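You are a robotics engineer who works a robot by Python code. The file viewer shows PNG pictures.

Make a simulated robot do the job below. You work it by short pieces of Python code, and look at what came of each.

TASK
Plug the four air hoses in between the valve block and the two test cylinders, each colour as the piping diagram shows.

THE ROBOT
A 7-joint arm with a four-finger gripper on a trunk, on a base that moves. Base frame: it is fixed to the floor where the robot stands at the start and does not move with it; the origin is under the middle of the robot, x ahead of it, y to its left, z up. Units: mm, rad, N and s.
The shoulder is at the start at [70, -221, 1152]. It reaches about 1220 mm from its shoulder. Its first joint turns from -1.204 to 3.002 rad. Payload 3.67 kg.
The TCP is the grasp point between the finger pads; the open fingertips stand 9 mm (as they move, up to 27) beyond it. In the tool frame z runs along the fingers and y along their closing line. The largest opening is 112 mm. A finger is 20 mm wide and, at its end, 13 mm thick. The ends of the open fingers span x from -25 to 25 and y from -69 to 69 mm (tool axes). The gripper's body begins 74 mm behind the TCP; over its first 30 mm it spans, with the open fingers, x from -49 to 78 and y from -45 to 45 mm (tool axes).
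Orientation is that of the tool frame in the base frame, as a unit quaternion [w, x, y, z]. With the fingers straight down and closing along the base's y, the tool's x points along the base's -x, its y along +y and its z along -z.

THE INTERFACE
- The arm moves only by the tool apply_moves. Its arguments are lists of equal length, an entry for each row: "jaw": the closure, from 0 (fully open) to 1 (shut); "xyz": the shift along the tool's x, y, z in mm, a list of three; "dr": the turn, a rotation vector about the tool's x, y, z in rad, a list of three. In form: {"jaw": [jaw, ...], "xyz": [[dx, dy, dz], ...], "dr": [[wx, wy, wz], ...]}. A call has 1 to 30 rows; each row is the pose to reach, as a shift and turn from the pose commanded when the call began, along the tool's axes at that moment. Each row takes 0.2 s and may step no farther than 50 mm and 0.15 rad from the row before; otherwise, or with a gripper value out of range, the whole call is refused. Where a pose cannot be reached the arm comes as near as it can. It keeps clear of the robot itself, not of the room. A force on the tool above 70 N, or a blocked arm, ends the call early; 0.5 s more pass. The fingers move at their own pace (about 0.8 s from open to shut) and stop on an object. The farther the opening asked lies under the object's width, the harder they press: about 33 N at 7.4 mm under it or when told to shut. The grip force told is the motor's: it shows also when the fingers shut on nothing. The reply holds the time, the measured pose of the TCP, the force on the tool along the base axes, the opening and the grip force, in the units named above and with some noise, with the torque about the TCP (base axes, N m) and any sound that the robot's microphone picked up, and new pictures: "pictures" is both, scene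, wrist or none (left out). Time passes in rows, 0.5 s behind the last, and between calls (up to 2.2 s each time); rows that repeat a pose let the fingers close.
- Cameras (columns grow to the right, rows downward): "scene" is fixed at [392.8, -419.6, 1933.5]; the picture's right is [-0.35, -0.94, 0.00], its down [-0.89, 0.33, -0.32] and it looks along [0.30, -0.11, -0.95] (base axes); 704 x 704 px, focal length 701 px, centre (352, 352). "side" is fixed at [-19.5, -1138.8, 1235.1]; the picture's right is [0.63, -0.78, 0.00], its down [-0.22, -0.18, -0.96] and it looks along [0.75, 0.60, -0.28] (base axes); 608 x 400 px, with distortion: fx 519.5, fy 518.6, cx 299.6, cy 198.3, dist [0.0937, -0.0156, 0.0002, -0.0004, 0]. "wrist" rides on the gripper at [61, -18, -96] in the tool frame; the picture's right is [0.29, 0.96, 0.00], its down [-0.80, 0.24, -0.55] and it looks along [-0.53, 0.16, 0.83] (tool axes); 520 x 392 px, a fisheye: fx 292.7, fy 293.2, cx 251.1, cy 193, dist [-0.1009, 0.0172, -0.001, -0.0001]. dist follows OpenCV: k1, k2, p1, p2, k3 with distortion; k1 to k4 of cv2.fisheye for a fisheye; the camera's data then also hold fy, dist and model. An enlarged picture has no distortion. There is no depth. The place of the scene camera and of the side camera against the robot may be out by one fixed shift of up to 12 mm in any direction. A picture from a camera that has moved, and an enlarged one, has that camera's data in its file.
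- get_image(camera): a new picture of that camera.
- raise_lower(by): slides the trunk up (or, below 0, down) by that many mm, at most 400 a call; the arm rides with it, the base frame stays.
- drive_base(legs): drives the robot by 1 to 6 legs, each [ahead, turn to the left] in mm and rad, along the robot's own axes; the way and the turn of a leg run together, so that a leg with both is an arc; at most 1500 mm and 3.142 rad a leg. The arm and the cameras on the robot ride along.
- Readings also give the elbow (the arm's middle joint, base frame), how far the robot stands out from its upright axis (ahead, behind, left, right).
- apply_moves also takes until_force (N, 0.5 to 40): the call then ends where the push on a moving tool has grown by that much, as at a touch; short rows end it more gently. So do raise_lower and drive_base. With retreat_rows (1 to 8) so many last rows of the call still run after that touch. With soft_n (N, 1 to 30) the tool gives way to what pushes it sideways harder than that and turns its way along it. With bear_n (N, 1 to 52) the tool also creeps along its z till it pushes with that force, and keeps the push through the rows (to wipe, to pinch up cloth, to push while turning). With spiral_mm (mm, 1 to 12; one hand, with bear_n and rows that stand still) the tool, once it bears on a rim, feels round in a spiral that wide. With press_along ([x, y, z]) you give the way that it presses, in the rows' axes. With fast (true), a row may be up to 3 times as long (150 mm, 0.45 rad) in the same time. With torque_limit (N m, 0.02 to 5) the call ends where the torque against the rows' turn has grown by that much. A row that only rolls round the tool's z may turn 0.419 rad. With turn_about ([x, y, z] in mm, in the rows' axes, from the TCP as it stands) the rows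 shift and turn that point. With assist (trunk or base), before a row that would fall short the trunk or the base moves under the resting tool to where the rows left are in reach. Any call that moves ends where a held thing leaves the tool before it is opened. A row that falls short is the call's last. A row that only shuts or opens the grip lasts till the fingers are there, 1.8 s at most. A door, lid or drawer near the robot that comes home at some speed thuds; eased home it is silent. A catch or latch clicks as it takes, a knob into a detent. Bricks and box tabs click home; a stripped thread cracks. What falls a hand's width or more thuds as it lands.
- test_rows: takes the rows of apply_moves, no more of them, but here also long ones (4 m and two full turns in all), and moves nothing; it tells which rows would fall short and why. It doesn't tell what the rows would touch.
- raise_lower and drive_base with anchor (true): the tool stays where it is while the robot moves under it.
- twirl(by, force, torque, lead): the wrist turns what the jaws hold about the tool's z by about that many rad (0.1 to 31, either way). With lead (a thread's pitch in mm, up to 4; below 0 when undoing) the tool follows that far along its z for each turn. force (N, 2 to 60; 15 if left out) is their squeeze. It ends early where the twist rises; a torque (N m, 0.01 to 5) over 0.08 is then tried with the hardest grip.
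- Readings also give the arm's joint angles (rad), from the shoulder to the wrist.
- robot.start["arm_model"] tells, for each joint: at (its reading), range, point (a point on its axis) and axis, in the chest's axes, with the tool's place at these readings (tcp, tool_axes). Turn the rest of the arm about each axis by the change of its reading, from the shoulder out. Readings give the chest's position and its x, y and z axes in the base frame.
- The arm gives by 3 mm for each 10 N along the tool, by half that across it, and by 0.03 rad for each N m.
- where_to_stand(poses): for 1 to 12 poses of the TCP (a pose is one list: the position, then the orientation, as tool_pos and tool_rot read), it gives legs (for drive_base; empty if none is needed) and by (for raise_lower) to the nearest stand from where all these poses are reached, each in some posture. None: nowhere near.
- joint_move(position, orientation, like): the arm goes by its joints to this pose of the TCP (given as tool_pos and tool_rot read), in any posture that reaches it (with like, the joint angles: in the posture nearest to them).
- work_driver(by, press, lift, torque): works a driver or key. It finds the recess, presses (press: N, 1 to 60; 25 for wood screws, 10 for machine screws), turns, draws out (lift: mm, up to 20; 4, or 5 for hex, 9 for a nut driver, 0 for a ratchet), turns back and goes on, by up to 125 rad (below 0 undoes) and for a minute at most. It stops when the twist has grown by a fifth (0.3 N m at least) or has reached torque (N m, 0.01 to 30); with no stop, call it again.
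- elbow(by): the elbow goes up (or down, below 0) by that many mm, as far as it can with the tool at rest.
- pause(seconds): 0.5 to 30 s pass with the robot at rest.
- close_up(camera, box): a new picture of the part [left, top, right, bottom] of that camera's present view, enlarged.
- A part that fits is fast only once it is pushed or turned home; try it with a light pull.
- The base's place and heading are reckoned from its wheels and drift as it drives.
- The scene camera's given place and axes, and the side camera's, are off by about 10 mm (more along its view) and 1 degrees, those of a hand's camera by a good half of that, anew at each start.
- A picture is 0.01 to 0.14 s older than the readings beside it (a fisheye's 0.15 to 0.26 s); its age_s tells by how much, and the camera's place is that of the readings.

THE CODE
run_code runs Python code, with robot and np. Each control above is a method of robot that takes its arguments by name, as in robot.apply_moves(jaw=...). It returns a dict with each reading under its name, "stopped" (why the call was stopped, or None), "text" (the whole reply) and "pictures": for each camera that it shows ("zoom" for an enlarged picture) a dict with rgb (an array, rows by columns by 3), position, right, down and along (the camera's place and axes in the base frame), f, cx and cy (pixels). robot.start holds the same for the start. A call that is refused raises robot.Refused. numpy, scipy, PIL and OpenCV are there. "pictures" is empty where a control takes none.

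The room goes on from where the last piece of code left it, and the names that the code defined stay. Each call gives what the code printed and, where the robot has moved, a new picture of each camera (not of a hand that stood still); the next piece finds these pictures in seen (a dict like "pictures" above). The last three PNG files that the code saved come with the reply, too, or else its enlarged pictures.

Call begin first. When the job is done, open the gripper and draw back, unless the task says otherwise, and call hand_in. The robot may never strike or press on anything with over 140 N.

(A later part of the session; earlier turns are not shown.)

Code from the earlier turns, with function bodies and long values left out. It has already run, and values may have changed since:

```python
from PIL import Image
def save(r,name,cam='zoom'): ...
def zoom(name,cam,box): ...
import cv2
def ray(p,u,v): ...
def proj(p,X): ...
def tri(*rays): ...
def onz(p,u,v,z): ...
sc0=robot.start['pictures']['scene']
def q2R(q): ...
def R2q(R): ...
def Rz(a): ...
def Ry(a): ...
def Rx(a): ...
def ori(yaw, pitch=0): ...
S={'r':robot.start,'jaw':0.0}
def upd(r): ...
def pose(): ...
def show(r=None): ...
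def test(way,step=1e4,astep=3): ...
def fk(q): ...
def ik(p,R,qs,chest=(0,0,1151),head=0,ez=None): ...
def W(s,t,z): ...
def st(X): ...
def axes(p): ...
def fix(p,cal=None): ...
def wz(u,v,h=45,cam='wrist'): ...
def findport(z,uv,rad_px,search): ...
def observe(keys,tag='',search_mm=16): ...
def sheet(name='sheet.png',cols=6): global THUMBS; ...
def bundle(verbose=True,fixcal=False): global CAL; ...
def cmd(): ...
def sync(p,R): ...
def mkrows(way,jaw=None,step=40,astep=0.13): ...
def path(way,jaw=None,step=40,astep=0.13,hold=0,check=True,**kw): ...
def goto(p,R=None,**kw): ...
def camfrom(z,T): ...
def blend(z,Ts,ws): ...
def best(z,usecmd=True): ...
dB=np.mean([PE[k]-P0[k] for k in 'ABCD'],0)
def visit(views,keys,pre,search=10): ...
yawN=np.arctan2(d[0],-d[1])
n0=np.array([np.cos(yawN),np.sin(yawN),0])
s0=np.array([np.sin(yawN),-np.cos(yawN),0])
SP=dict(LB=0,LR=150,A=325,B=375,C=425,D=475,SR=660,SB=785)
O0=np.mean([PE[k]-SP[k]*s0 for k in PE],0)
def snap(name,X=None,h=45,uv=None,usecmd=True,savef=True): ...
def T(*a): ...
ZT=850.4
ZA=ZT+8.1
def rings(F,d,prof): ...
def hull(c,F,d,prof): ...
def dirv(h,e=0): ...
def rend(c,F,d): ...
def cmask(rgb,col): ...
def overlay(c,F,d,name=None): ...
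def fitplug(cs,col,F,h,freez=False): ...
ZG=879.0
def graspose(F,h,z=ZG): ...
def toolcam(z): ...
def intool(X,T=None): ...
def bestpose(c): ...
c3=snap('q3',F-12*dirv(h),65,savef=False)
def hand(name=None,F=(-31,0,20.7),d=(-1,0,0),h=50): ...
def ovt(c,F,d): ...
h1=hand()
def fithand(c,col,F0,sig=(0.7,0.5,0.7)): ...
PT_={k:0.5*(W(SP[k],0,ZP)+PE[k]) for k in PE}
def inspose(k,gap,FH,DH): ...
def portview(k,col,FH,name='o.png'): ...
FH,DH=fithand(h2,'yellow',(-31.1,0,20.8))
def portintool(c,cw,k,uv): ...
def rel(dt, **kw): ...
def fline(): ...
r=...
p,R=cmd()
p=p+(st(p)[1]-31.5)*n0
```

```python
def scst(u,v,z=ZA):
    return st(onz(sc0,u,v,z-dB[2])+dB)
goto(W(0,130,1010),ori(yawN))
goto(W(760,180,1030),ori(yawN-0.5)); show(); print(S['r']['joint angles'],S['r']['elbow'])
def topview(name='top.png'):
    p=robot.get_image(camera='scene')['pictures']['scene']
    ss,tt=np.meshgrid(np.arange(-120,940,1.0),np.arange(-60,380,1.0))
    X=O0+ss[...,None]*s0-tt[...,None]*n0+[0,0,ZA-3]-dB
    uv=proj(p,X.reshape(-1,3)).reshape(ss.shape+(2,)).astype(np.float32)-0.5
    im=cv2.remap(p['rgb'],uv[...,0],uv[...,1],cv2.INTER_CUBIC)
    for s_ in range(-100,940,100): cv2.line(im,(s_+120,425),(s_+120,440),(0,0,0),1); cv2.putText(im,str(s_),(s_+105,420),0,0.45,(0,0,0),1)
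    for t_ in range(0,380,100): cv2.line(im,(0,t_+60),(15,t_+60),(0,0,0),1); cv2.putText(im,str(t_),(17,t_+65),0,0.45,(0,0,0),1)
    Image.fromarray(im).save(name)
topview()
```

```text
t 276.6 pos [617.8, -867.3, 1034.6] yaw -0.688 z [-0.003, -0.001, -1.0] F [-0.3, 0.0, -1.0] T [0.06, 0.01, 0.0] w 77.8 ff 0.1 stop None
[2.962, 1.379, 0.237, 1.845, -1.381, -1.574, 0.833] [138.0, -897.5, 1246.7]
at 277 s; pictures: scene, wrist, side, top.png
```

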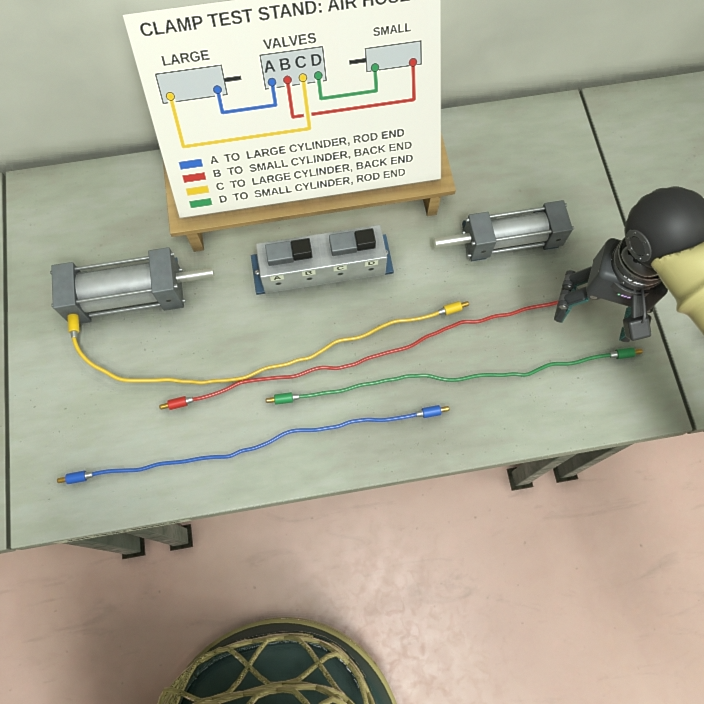

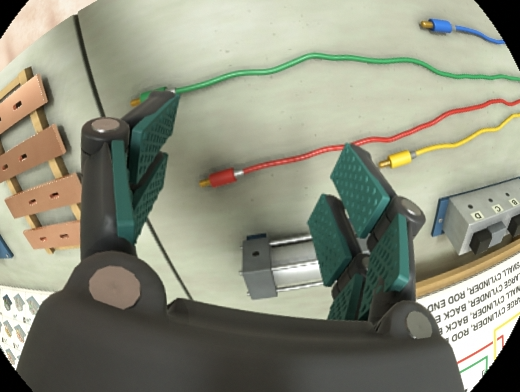

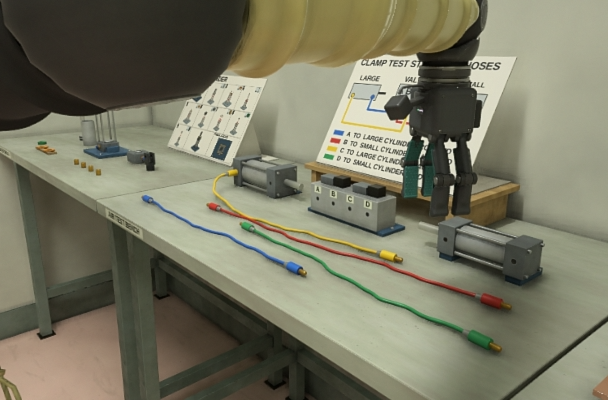

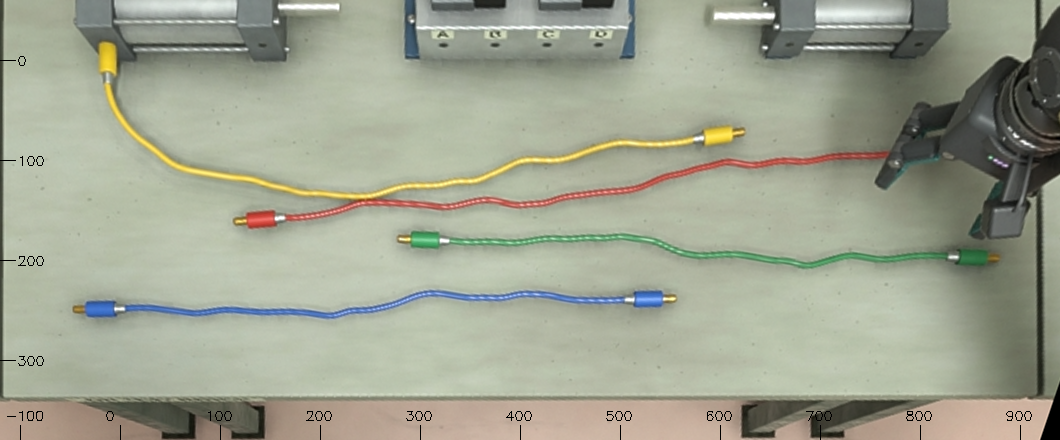

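```python
def jawfor(w): return 1-w/112.
def foot(c,F,h,w,im):
    p,R=graspose(F,h)
    for sx in(-1,1):
        for sy in(-1,1):
            q=np.array([p+R@[sx*x,sy*y,0] for x,y in [(5,w/2),(25,w/2),(25,w/2+13),(5,w/2+13)]]); q[:,2]=ZT+4
            cv2.polylines(im,[np.round(proj(c,q)).astype(np.int32)],True,(0,255,255),1,cv2.LINE_AA)
    return im
G={}
def locate(col,s_,t_,hd,w=28):
    h=yawN+np.radians(hd); F=W(s_,t_,ZA)+14*dirv(h)
    p,R=graspose(F,h,945); pc=cmd()[0]
    zt=max(pc[2],975)
    path([(np.r_[pc[:2],zt],cmd()[1]),(np.r_[p[:2],975],R)],jaw=0.45); goto(p,R); upd(robot.pause(seconds=0.8))
    c=snap('a',F-14*dirv(h),50,savef=False); F,h=fitplug([c],col,F,h); print(st(F),np.degrees(h-yawN))
    p,R=graspose(F,h,925); goto(p,R); upd(robot.pause(seconds=0.8))
    c2=snap('b',F-20*dirv(h),75,savef=False); F2,h2=fitplug([c2],col,F,h); print(st(F2),np.degrees(h2-yawN))
    F=(F+F2)/2;h=(h+h2)/2
    Image.fromarray(foot(c2,F,h,w,overlay(c2,F2,dirv(h2)))).save('o.png')
    G.update(col=col,F=F,h=h); print(S['r']['joint angles'],S['r']['elbow'])
locate('yellow',598,74,-85,25)
```

```text
[609.69  73.84 858.5 ] -82.22555858848565
[609.19  74.45 858.5 ] -82.18630170972315
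[2.381, 0.969, 0.447, 1.831, -1.222, -1.094, 1.988] [331.2, -839.8, 1352.9]
at 283 s; pictures: scene, wrist, side, o.png
```

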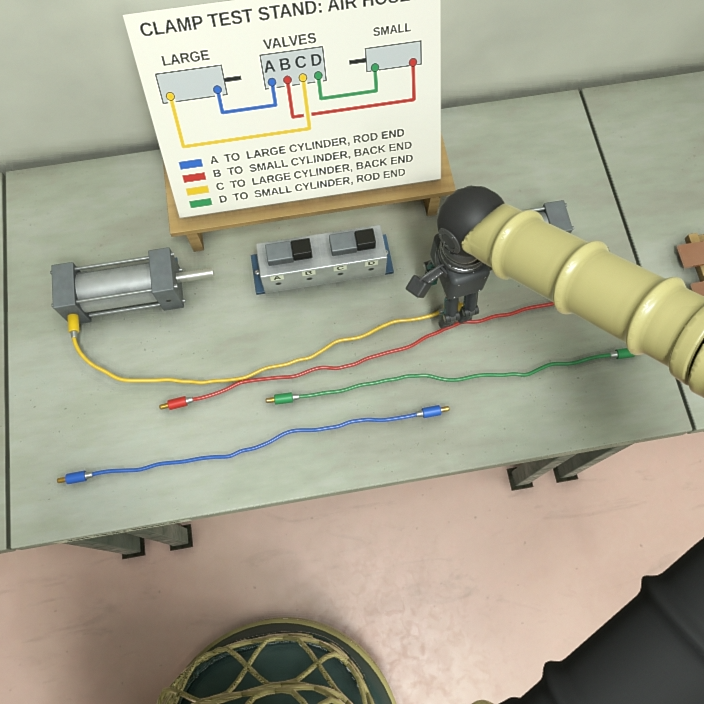

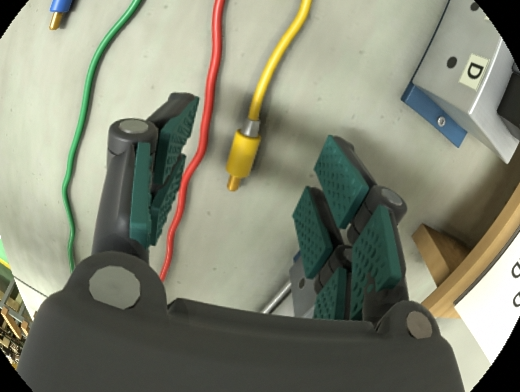

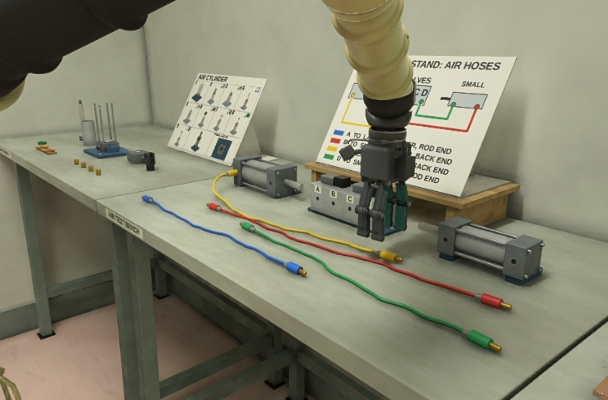

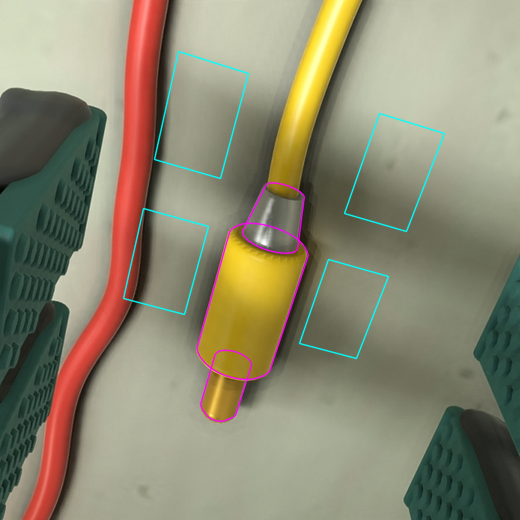

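```python
def grab(w=30,dy=0.0,lift=33):
    col,F,h=G['col'],G['F'],G['h']
    p,R=graspose(F,h,900); p=p+R@[0,dy,0]
    goto(p,R,jaw=jawfor(w),step=10,hold=3)
    p[2]=ZG
    r=goto(p,R,step=4,until_force=5)
    if r['stopped']: show(); return False
    upd(robot.pause(seconds=0.6)); show()
    hb=hand()
    cw=fix(best(dict(hb,**{k:v for k,v in wz(243,198,50).items()})))
    Tb=bestpose(cw); e=intool(F,Tb); print('plug in tool (pred)',e)
    if dy: 
        p=p-R@[0,dy,0]; goto(p,R,jaw=jawfor(19),hold=2)
    goto(p,R,jaw=1.0,hold=4); show()
    goto(p+[0,0,lift],R,step=10); upd(robot.pause(seconds=0.6)); show()
    h1=hand(); G['z0']=e[2]
    G['FH'],G['DH']=fithand(h1,col,(-31.1,-0.2,20.5)); print('in hand',G['FH'],G['DH'])
    Image.fromarray(np.hstack([hb['rgb'],ovt(h1,G['FH'],G['DH'])])).save('o.png')
    return True
grab(23,1.0)
```

```text
t 286.8 pos [748.3, -720.1, 878.2] yaw -1.629 z [0.002, 0.004, -1.0] F [0.5, -0.2, 0.0] T [0.0, 0.0, 0.03] w 23.2 ff 0.0 stop None
plug in tool (pred) [-30.5   -0.23  19.91]
t 288.9 pos [748.3, -718.6, 878.2] yaw -1.629 z [0.0, 0.006, -1.0] F [-1.0, 0.1, 2.0] T [-0.02, 0.04, -0.01] w 15.3 ff 32.3 stop None
t 290.7 pos [748.9, -717.3, 910.9] yaw -1.629 z [0.0, 0.006, -1.0] F [0.5, -0.5, -0.1] T [-0.02, 0.01, -0.04] w 0.0 ff 25.9 stop None
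in hand [-32.95  -5.21  22.25] [-1.    0.01  0.02]
at 291 s; pictures: scene, wrist, side, o.png
```

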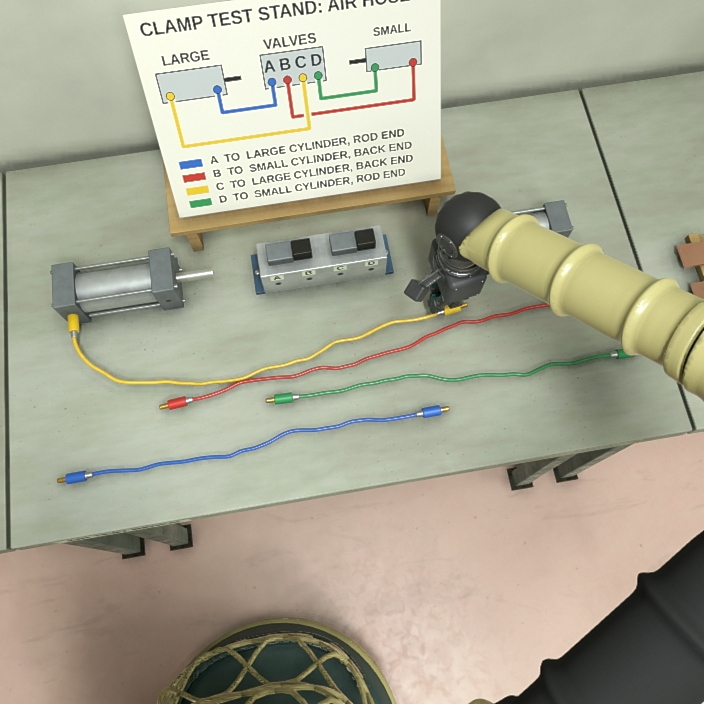

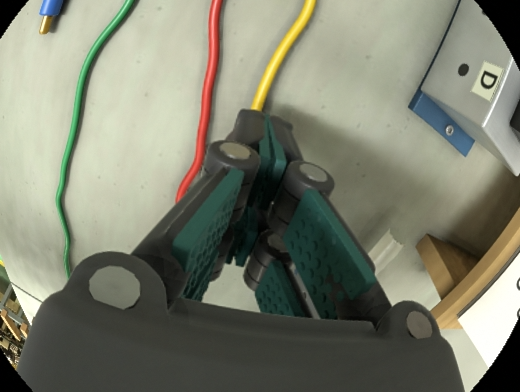

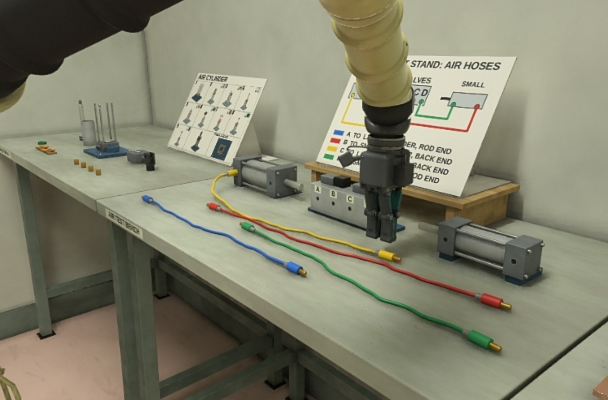

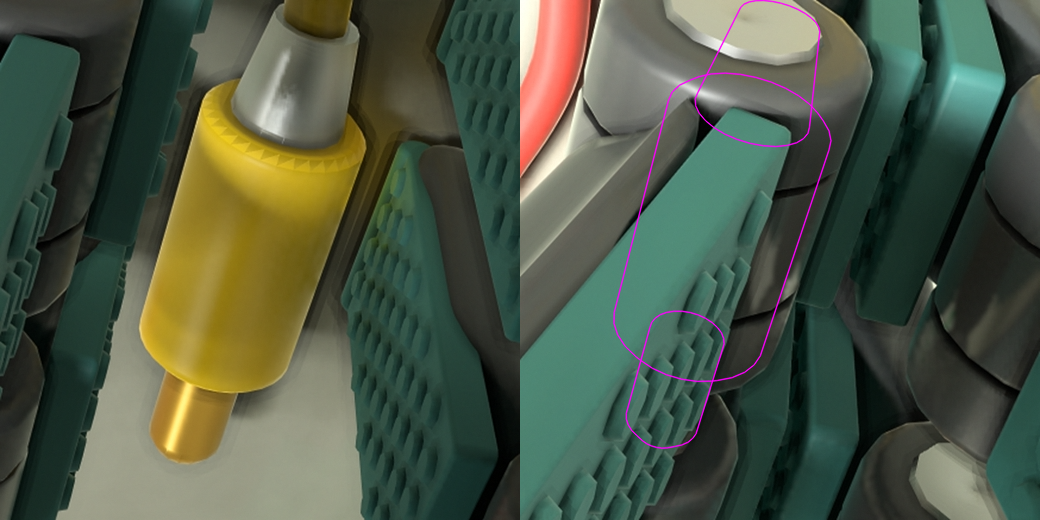

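```python
print(S['r']['text'])
im=np.array(Image.open('o.png'))[:,:520].copy()
hb=dict(h1);hb['rgb']=im
print('free fit, 2nd try',fithand(hb,'yellow',(-31.1,-0.2,20.5),sig=(30,30,30)))
c3t=toolcam(dict(c3['raw'],rgb=c3['rgb']))
print('free fit, 1st try',fithand(c3t,'yellow',(-31.1,0.5,20.5),sig=(30,30,30)))
F,h=G['F'],G['h']
goto(cmd()[0]+[0,0,15],jaw=0.45,hold=3); upd(robot.pause(seconds=0.6))
c2=snap('b',F-20*dirv(h),75,savef=False); F2,h2=fitplug([c2],'yellow',F,h); print(st(F2),np.degrees(h2-yawN))
Image.fromarray(foot(c2,F2,h2,24,overlay(c2,F2,dirv(h2)))).save('o.png')
```

```text
time: 290.7
tool_pos: [748.9, -717.3, 910.9]
tool_rot: [-0.002, 0.727, 0.686, 0.002]
contact_force: [0.5, -0.5, -0.1]
mean force: [-0.15, 0.27, 0.28]
ft_torque: [-0.02, 0.01, -0.04]
gripper_width: 0.0
finger_force: 25.9
joint angles: [2.367, 0.962, 0.44, 1.833, -1.223, -1.072, 1.991]
elbow: [337.7, -838.8, 1351.1]
trunk travel left (down, up): [-601.0, 239.0]
robot x, y, heading: [137.9, -157.6, -0.169]
stands out: [763.0, 280.0, 300.0, 737.0]
chest position: [137.7, -157.4, 1152.9]
chest axes: [[0.9858, -0.168, -0.0003], [0.168, 0.9858, 0.0008], [0.0002, -0.0008, 1.0]]
free fit, 2nd try (array([-29.64,  -0.83,  18.02]), array([-1.,  0.,  0.]))
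free fit, 1st try (array([-30.56,   0.76,  20.  ]), array([-1., -0., -0.]))
[606.85  74.88 858.5 ] -82.48363878710377
at 292 s; pictures: scene, wrist, side, o.png
```

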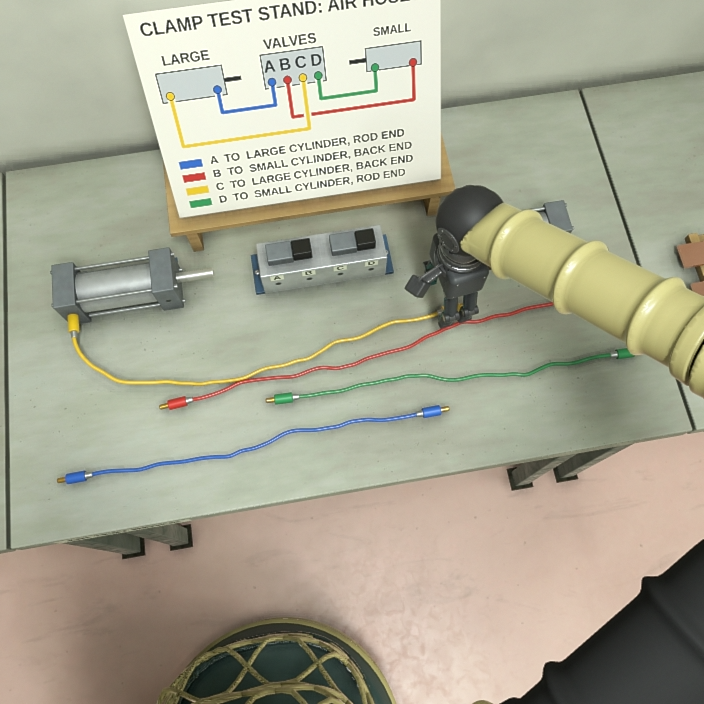

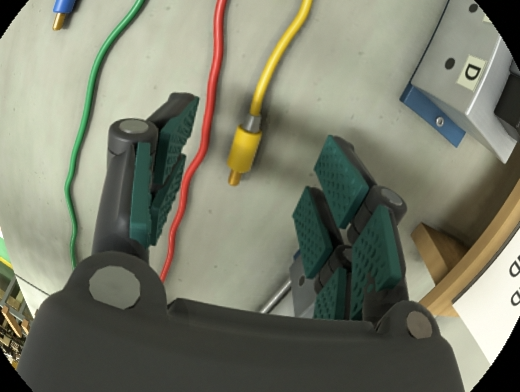

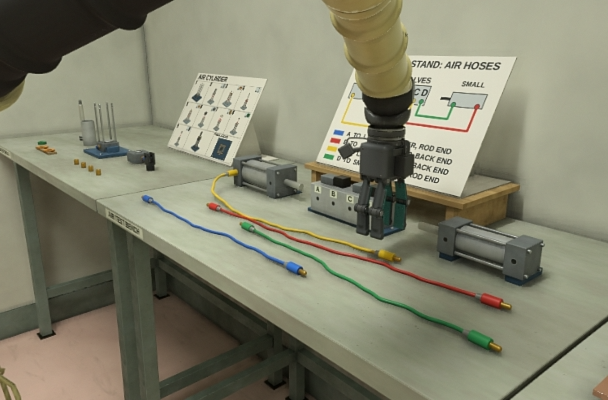

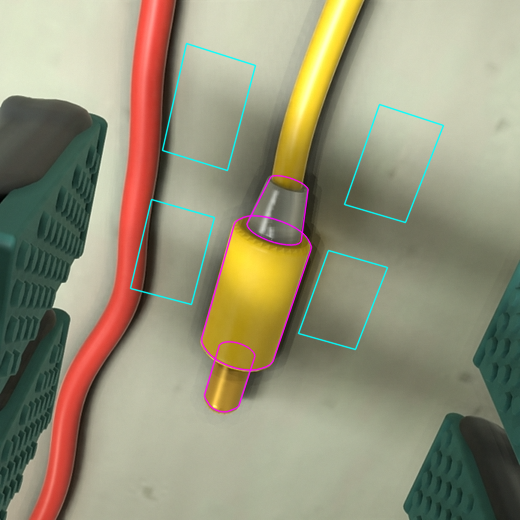

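```python
G.update(F=F2,h=h2)
col,F,h=G['col'],G['F'],G['h']
p,R=graspose(F,h,900); p=p+R@[0,0.7,0]
goto(p,R,jaw=jawfor(23),step=10,hold=3)
p[2]=ZG+0.7
r=goto(p,R,step=4,until_force=5); upd(robot.pause(seconds=0.6)); show()
ha=hand(); print(fithand(ha,col,(-31.1,-0.2,20.5),sig=(30,30,30)))
goto(p,R,jaw=1.0,hold=4); show(); upd(robot.pause(seconds=1)); show(); print(S['r']['mean force'])
hb=hand(); print(fithand(hb,col,(-31.1,-0.2,20.5)))
goto(p+[0,0,4],R,step=2,hold=2); show(); upd(robot.pause(seconds=1)); show()
hc=hand(); print(fithand(hc,col,(-31.1,-0.2,20.5)))
Image.fromarray(np.hstack([ovt(x,(-31.1,0,20.5),(-1,0,0)) for x in (ha,hb,hc)])).save('o.png')
```

```text
t 295.8 pos [748.5, -717.7, 879.8] yaw -1.627 z [-0.003, 0.0, -1.0] F [0.6, 0.1, 0.2] T [0.0, 0.02, -0.03] w 23.2 ff 0.2 stop None
(array([-30.19,  -1.3 ,  20.08]), array([-1.  , -0.  , -0.01]))
t 297.1 pos [749.0, -717.4, 879.4] yaw -1.627 z [-0.003, 0.0, -1.0] F [0.6, 0.2, 1.1] T [0.02, -0.04, 0.01] w 16.0 ff 32.8 stop None
t 298.1 pos [749.0, -717.4, 879.4] yaw -1.627 z [-0.003, 0.0, -1.0] F [0.1, 0.4, 0.4] T [0.02, -0.03, 0.0] w 16.0 ff 32.7 stop None
[-0.04, 0.19, 0.5]
(array([-30.84,  -0.18,  20.54]), array([-1.  , -0.  , -0.01]))
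t 299.3 pos [748.7, -716.4, 884.0] yaw -1.627 z [-0.003, 0.0, -1.0] F [-0.4, -0.6, 0.2] T [0.01, 0.02, 0.03] w 16.0 ff 32.8 stop None
t 300.3 pos [748.6, -716.4, 883.9] yaw -1.627 z [-0.003, 0.0, -1.0] F [1.1, 0.7, -1.2] T [0.0, 0.01, -0.02] w 16.0 ff 32.7 stop None
(array([-30.84,  -0.16,  20.6 ]), array([-1.  , -0.  , -0.01]))
at 300 s; pictures: scene, wrist, side, o.png
```

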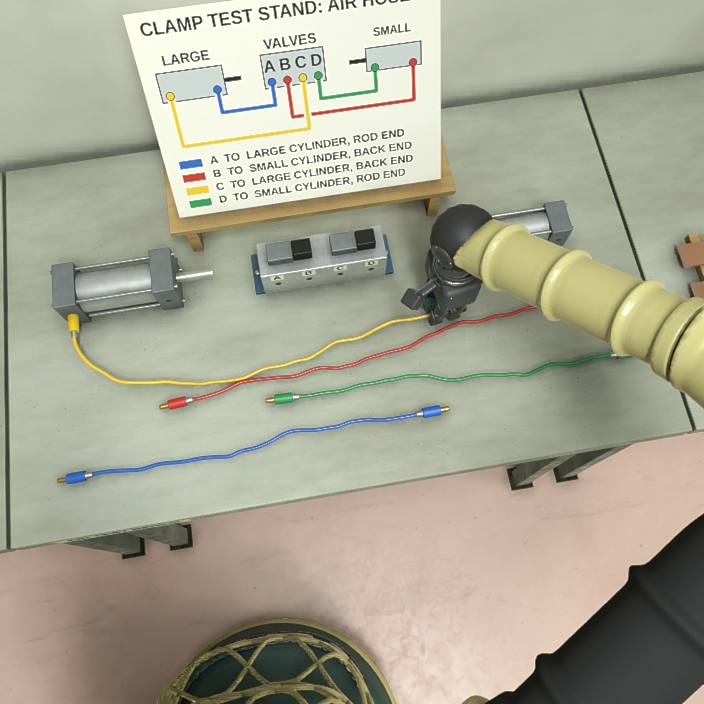

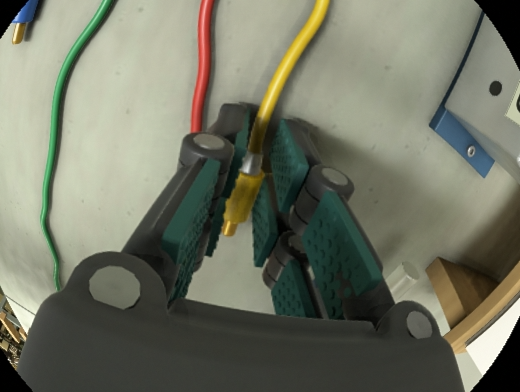

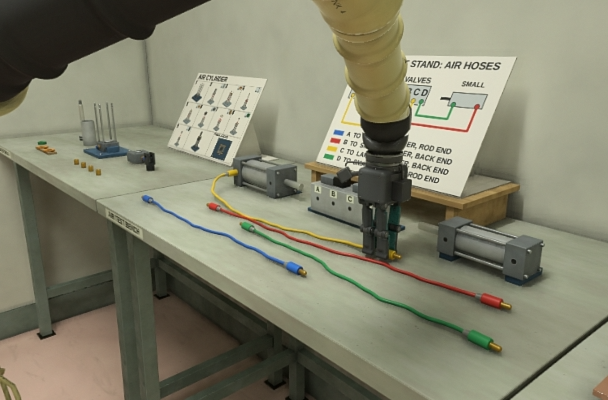

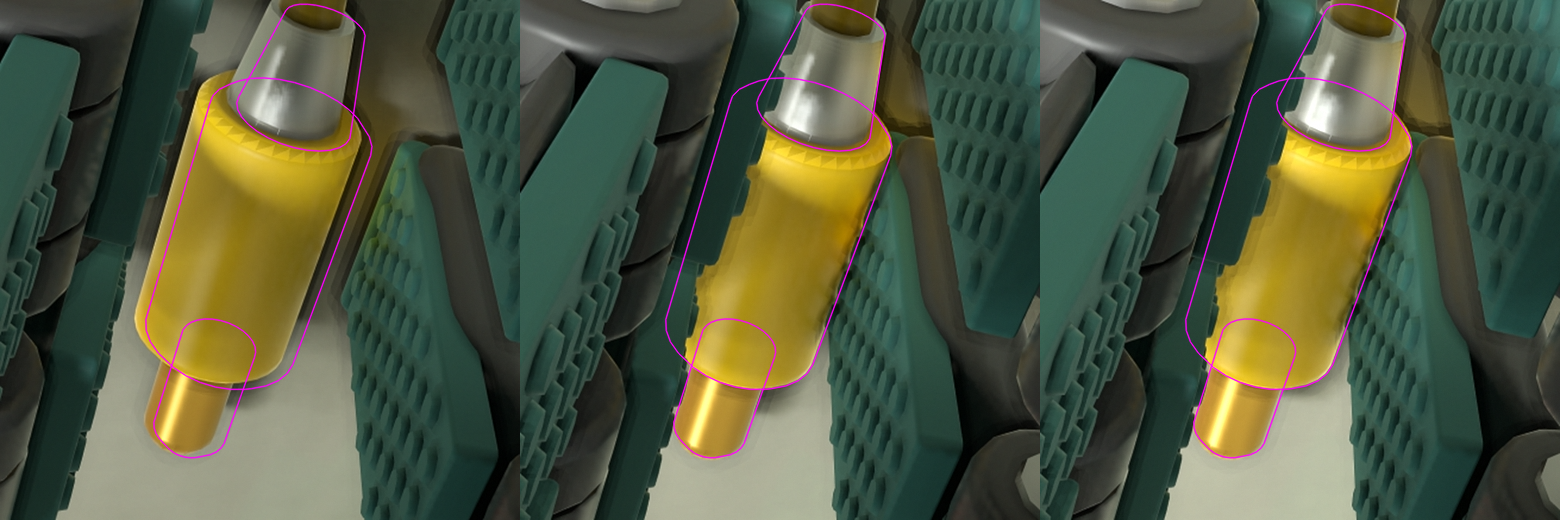

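```python
def held():
    w=S['r']['gripper_width']
    if not 14.5<w<17.5: raise Exception('grip width %s'%w)
p,R=cmd()
goto(np.r_[p[:2],900],R,step=4); show(); held()
goto(np.r_[p[:2],920],R,step=5); show(); held()
path([(W(500,85,930),ori(yawN-0.7)),(W(425,75,915),ori(yawN))],step=12,astep=0.08); show(); held()
def approach(k,gap=6):
    col=G['col']
    upd(robot.pause(seconds=0.6)); held()
    FH,DH=fithand(hand(),col,(-31.0,-0.2,G.get('z0',20.5))); G.update(FH=FH,DH=DH,k=k); print('in hand',FH,DH)
    p,R=inspose(k,gap,FH,DH)
    goto(p,R,step=5); upd(robot.pause(seconds=0.8)); show()
    z,c,cw=portview(k,col,(FH,DH)); G.update(z=z,c=c,cw=cw)
    print('pred centre',proj(cw,PT_[k])[0])
G['z0']=20.5
approach('C')
```

```text
t 301.6 pos [751.8, -715.8, 900.6] yaw -1.627 z [-0.001, 0.001, -1.0] F [-0.2, 0.2, 0.8] T [-0.01, -0.02, -0.01] w 16.0 ff 33.0 stop None
t 302.8 pos [750.8, -716.0, 920.2] yaw -1.627 z [-0.003, 0.0, -1.0] F [0.2, -0.2, -0.8] T [0.03, -0.02, -0.01] w 16.0 ff 33.1 stop None
t 307.1 pos [782.2, -570.7, 914.2] yaw -0.192 z [-0.002, 0.004, -1.0] F [0.0, -0.7, -0.5] T [0.04, 0.02, 0.0] w 16.0 ff 32.3 stop None
in hand [-30.77  -0.39  20.42] [-1.   -0.01 -0.01]
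t 309.9 pos [804.3, -573.3, 910.0] yaw -0.194 z [-0.002, 0.004, -1.0] F [-0.2, -0.2, -0.9] T [-0.01, 0.02, 0.01] w 16.0 ff 32.3 stop None
pred centre [220.68 342.22]
at 310 s; pictures: scene, wrist, side, o.png
```

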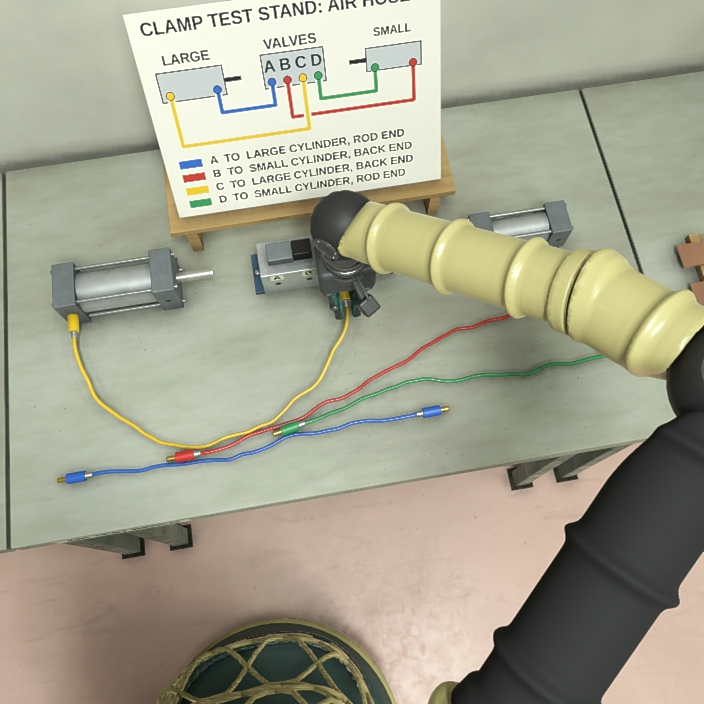

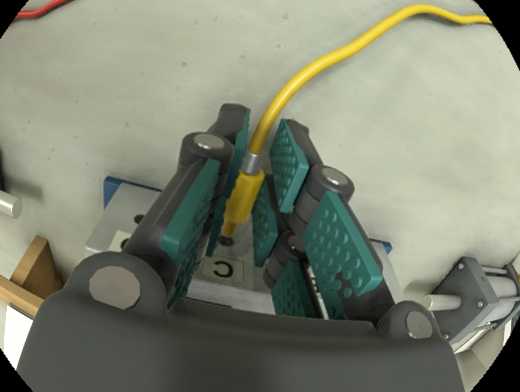

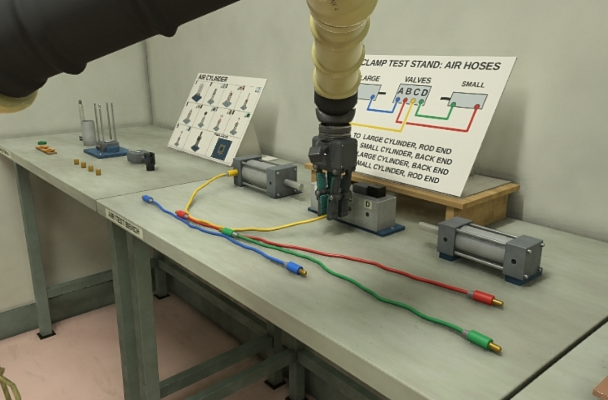

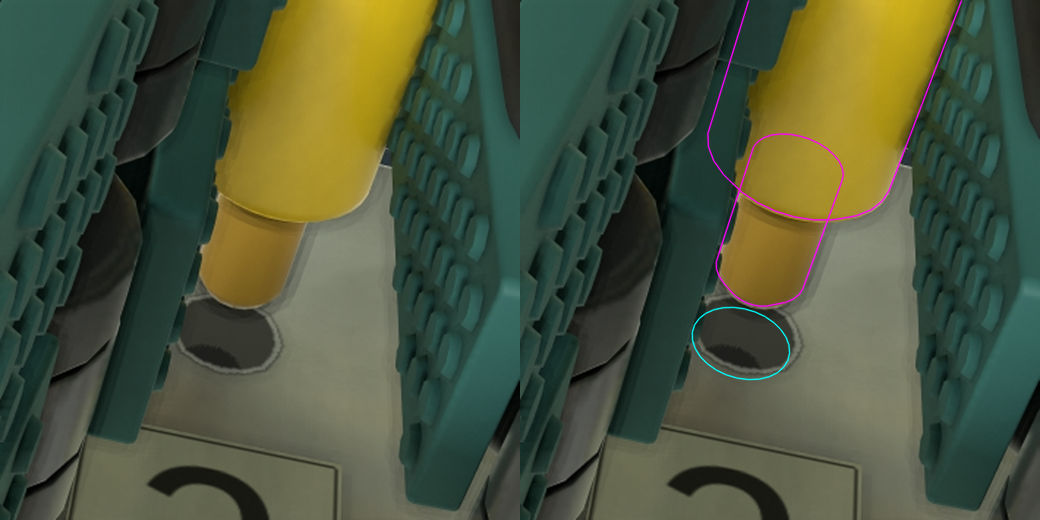

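```python
def insert(uv,gap=6):
    k,FH,DH,c,cw=G['k'],G['FH'],G['DH'],G['c'],G['cw']
    X,e=portintool(c,cw,k,uv); tip=FH+14*DH; print('seen',X,'pred',e,'tip',tip)
    p,R=cmd(); dl=X-tip; dl[0]=0; dl[2]=0.5*(dl[2]+e[2]-tip[2]); print('corr',dl)
    p=p+R@dl; G['pins']=p.copy()
    goto(p+2*n0,R,step=2,hold=1)
    r=goto(p+(gap+14+1)*n0,R,step=1,until_force=7,check=False); fline()
    tq=st(pose()[0])[1]; depth=-FH[0]+14-tq; print('depth %.1f'%depth)
    if depth<4.5:
        portview(k,G['col'],(FH,DH)); print('NOT IN'); return False
    # keep the line that was aimed at
    S['C']=(p+(st(p)[1]-tq)*n0,R) if r['stopped'] else S['C']
    snapd=r.get('heard')
    for i in range(14):
        r=rel(1.2,step=1.2,hold=2); f=fline(); snapd=snapd or r.get('heard')
        if (snapd and f>14) or f>24: break
    print('snap:',snapd); t_home=st(pose()[0])[1]
    if not snapd:
        portview(k,G['col'],(FH,DH)); return False
    rel(-f/3.0,step=1.2,hold=2); fline(); t_neutral=st(cmd()[0])[1]
    for i in range(7):
        r=rel(-0.9,step=1.2,hold=2)
        if fline()<-5.5: break
    print('moved under pull %.1f'%(st(pose()[0])[1]-t_home))
    G['tn']=t_neutral
    rel(st(cmd()[0])[1]-t_neutral,step=1.5,hold=2); fline()
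    portview(k,G['col'],(FH,DH),'o1.png')
    return True
def release(w=32):
    p,R=cmd()
    goto(p,R,jaw=jawfor(w),hold=3); fline()
    goto(p+[0,0,50]-4*n0,R,step=8)
    k=G['k']; sync(W(SP[k],70,975),ori(yawN))
ok=insert((227,334))
if ok:
    release(); goto(W(760,180,1030),ori(yawN-0.5)); topview()
```

```text
seen [-51.34   0.2   21.03] pred [-51.34  -0.29  19.81] tip [-44.77  -0.54  20.23]
corr [0.   0.74 0.19]
STOP/RESYNC: stopped in row 9: the force on the tool changed by as much as was asked; the commanded pose now lies on the row's line, as far along as the tool got []
st [424.19  42.35 911.2 ] cmd t 42.3 F(push,s,z) 0.6 2.1 1.0 w 16.0 
depth 2.4
NOT IN
at 313 s; pictures: scene, wrist, side, o.png
```

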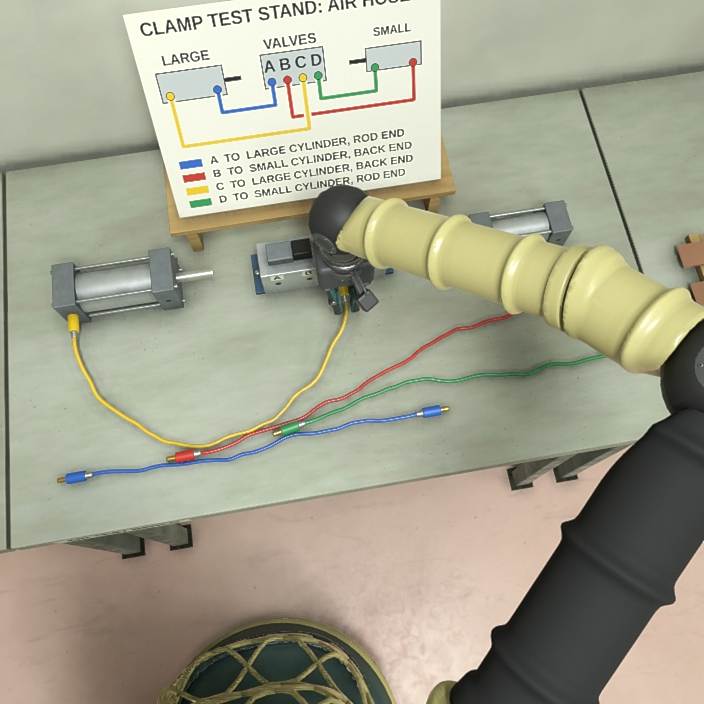

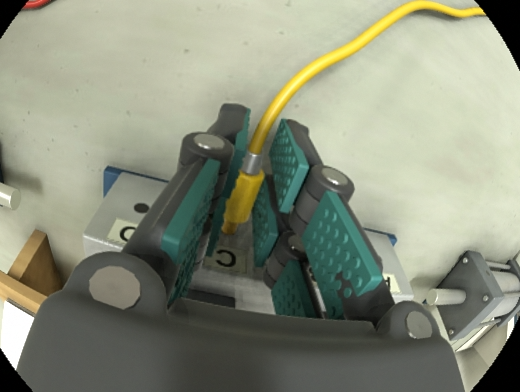

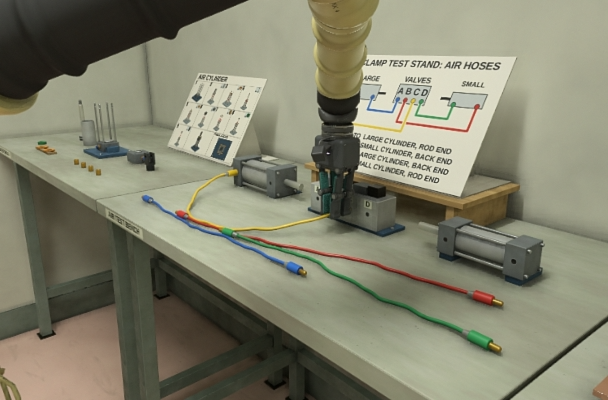

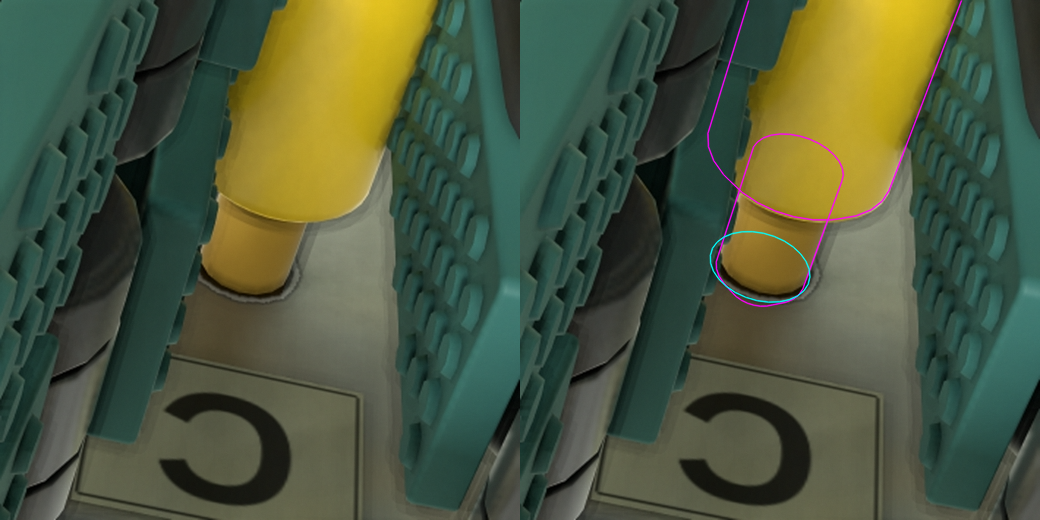

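```python
def home():
    k,FH,DH=G['k'],G['FH'],G['DH']
    snapd=None
    for i in range(22):
        r=rel(1.2,step=1.2,hold=2); f=fline(); snapd=snapd or r.get('heard')
        depth=-FH[0]+14-st(pose()[0])[1]
        if (snapd and f>14) or f>24 or (depth<4.5 and f>12): break
    print('snap:',snapd,'depth %.1f'%depth); t_home=st(pose()[0])[1]
    if not snapd:
        portview(k,G['col'],(FH,DH)); return False
    rel(-f/3.0,step=1.2,hold=2); fline(); t_neutral=st(cmd()[0])[1]
    for i in range(7):
        r=rel(-0.9,step=1.2,hold=2)
        if fline()<-5.5: break
    print('moved under pull %.1f'%(st(pose()[0])[1]-t_home))
    G['tn']=t_neutral
    rel(st(cmd()[0])[1]-t_neutral,step=1.5,hold=2); fline()
    portview(k,G['col'],(FH,DH),'o1.png')
    return True
ok=home()
if ok:
    release(); goto(W(760,180,1030),ori(yawN-0.5)); topview()
```

```text
st [424.39  42.31 910.9 ] cmd t 41.1 F(push,s,z) 1.6 2.8 3.1 w 16.0 
st [423.93  40.97 912.6 ] cmd t 39.9 F(push,s,z) 2.5 2.3 1.9 w 16.0 
st [424.16  40.62 911.7 ] cmd t 38.7 F(push,s,z) 3.8 1.3 1.5 w 16.0 
st [425.62  39.73 910.9 ] cmd t 37.5 F(push,s,z) 4.6 1.6 1.2 w 16.0 
st [424.61  38.19 911.6 ] cmd t 36.3 F(push,s,z) 3.3 1.5 1.4 w 16.0 
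st [425.09  36.98 911.5 ] cmd t 35.1 F(push,s,z) 5.1 1.3 2.0 w 16.0 
st [425.13  36.67 911.5 ] cmd t 33.9 F(push,s,z) 6.5 1.5 1.9 w 16.0 
st [425.09  36.47 911.5 ] cmd t 32.7 F(push,s,z) 7.0 1.5 1.7 w 16.0 
st [425.06  35.76 912.3 ] cmd t 31.5 F(push,s,z) 10.1 0.6 2.2 w 16.0 
st [425.3  34.9 910.8] cmd t 30.3 F(push,s,z) 12.1 2.3 2.5 w 16.0 
st [424.59  32.8  911.5 ] cmd t 29.1 F(push,s,z) 11.6 1.6 1.9 w 16.0 
>> heard: snap
st [423.48  31.79 912.1 ] cmd t 27.9 F(push,s,z) 9.8 3.2 3.5 w 16.0 snap
st [423.4  31.4 912.1] cmd t 26.7 F(push,s,z) 9.8 3.9 3.5 w 16.0 
st [423.48  31.28 912.2 ] cmd t 25.5 F(push,s,z) 13.6 3.2 3.8 w 16.0 
st [425.05  30.98 911.6 ] cmd t 24.3 F(push,s,z) 16.6 3.6 2.7 w 16.0 
snap: snap depth 13.8
st [425.09  31.17 911.4 ] cmd t 29.9 F(push,s,z) 5.0 2.0 1.8 w 16.0 
st [425.09  31.17 911.3 ] cmd t 30.8 F(push,s,z) 1.6 2.6 1.7 w 16.0 
st [425.11  31.27 911.2 ] cmd t 31.7 F(push,s,z) -0.9 2.8 1.6 w 16.0 
st [425.11  31.27 911.1 ] cmd t 32.6 F(push,s,z) -4.5 2.7 1.0 w 16.0 
st [425.11  31.27 911.1 ] cmd t 33.5 F(push,s,z) -4.3 2.8 1.1 w 16.0 
st [423.07  30.75 909.8 ] cmd t 34.4 F(push,s,z) -7.2 3.1 1.0 w 16.0 
moved under pull -0.2
st [423.15  30.63 910.1 ] cmd t 29.9 F(push,s,z) 3.8 2.3 2.1 w 16.0 
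st [424.63  29.84 911.  ] cmd t 29.9 F(push,s,z) 0.3 0.6 0.4 w 32.4
at 337 s; pictures: scene, wrist, side, o1.png, top.png
```

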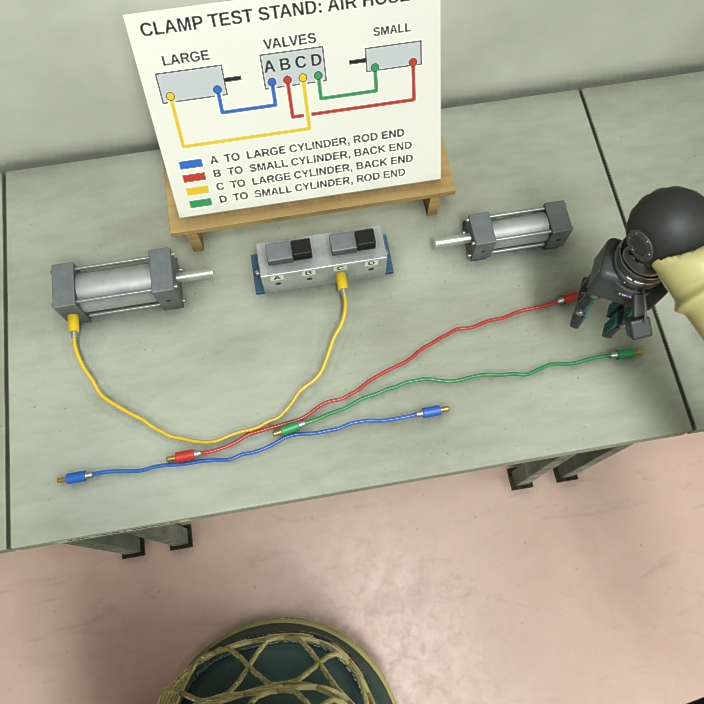

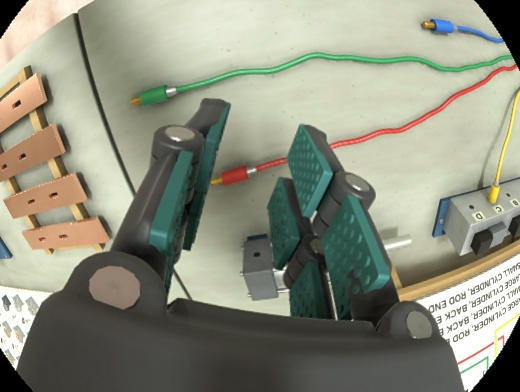

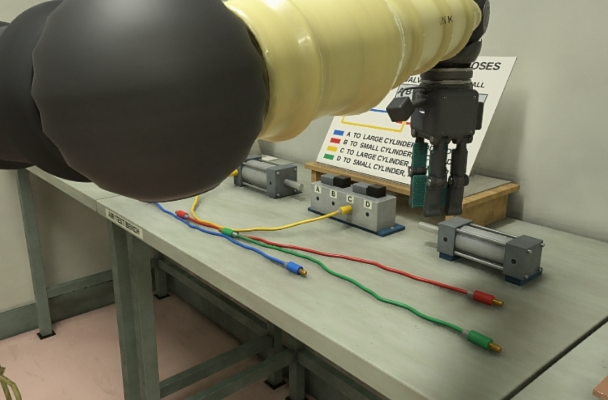

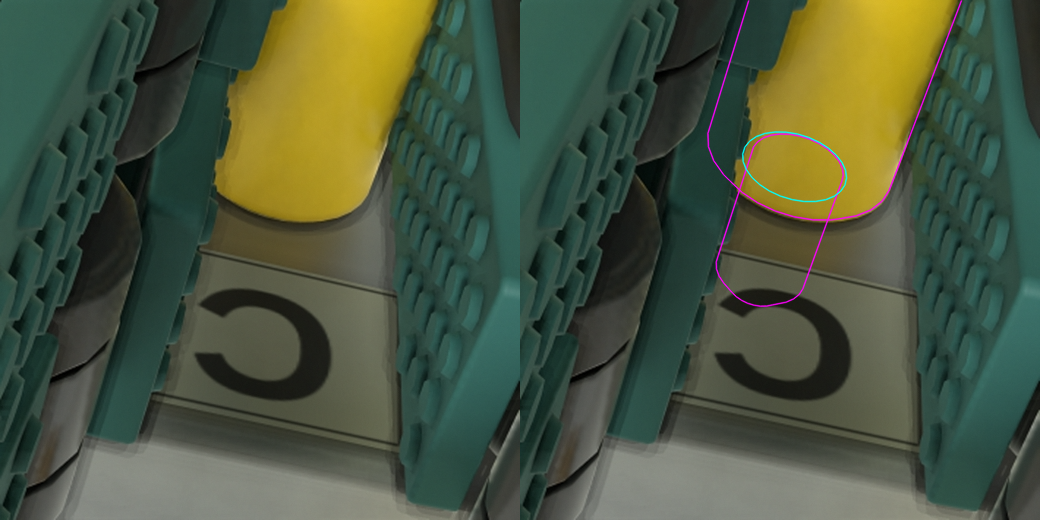

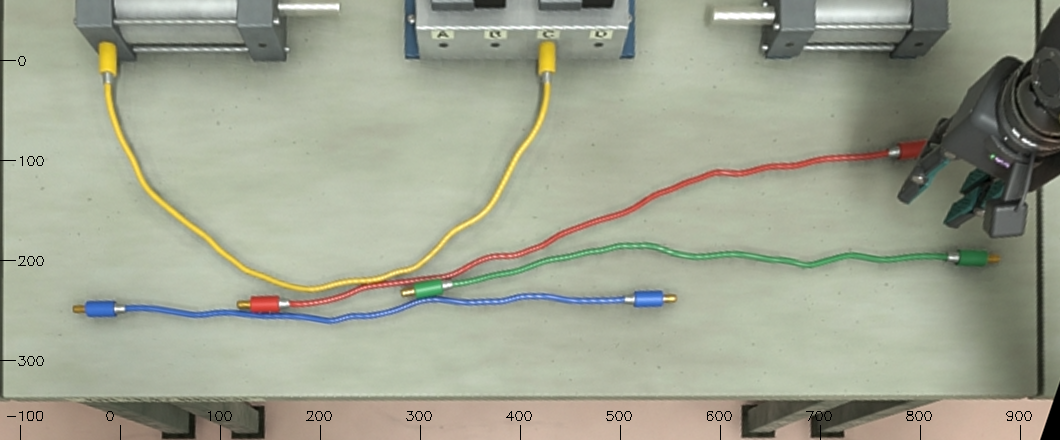

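```python
goto(W(420,170,1010),ori(yawN+0.3))
goto(W(100,230,1000),ori(yawN+1.2))
locate('blue',-20,249,90,30)
```

```text
[-31.62 247.4  858.5 ] 90.15473446286009
[-31.76 247.43 858.5 ] 90.39461639676976
[2.016, 0.211, 1.112, 2.035, -1.304, -1.075, 0.106] [622.6, -538.9, 1365.6]
at 348 s; pictures: scene, wrist, side, o.png
```

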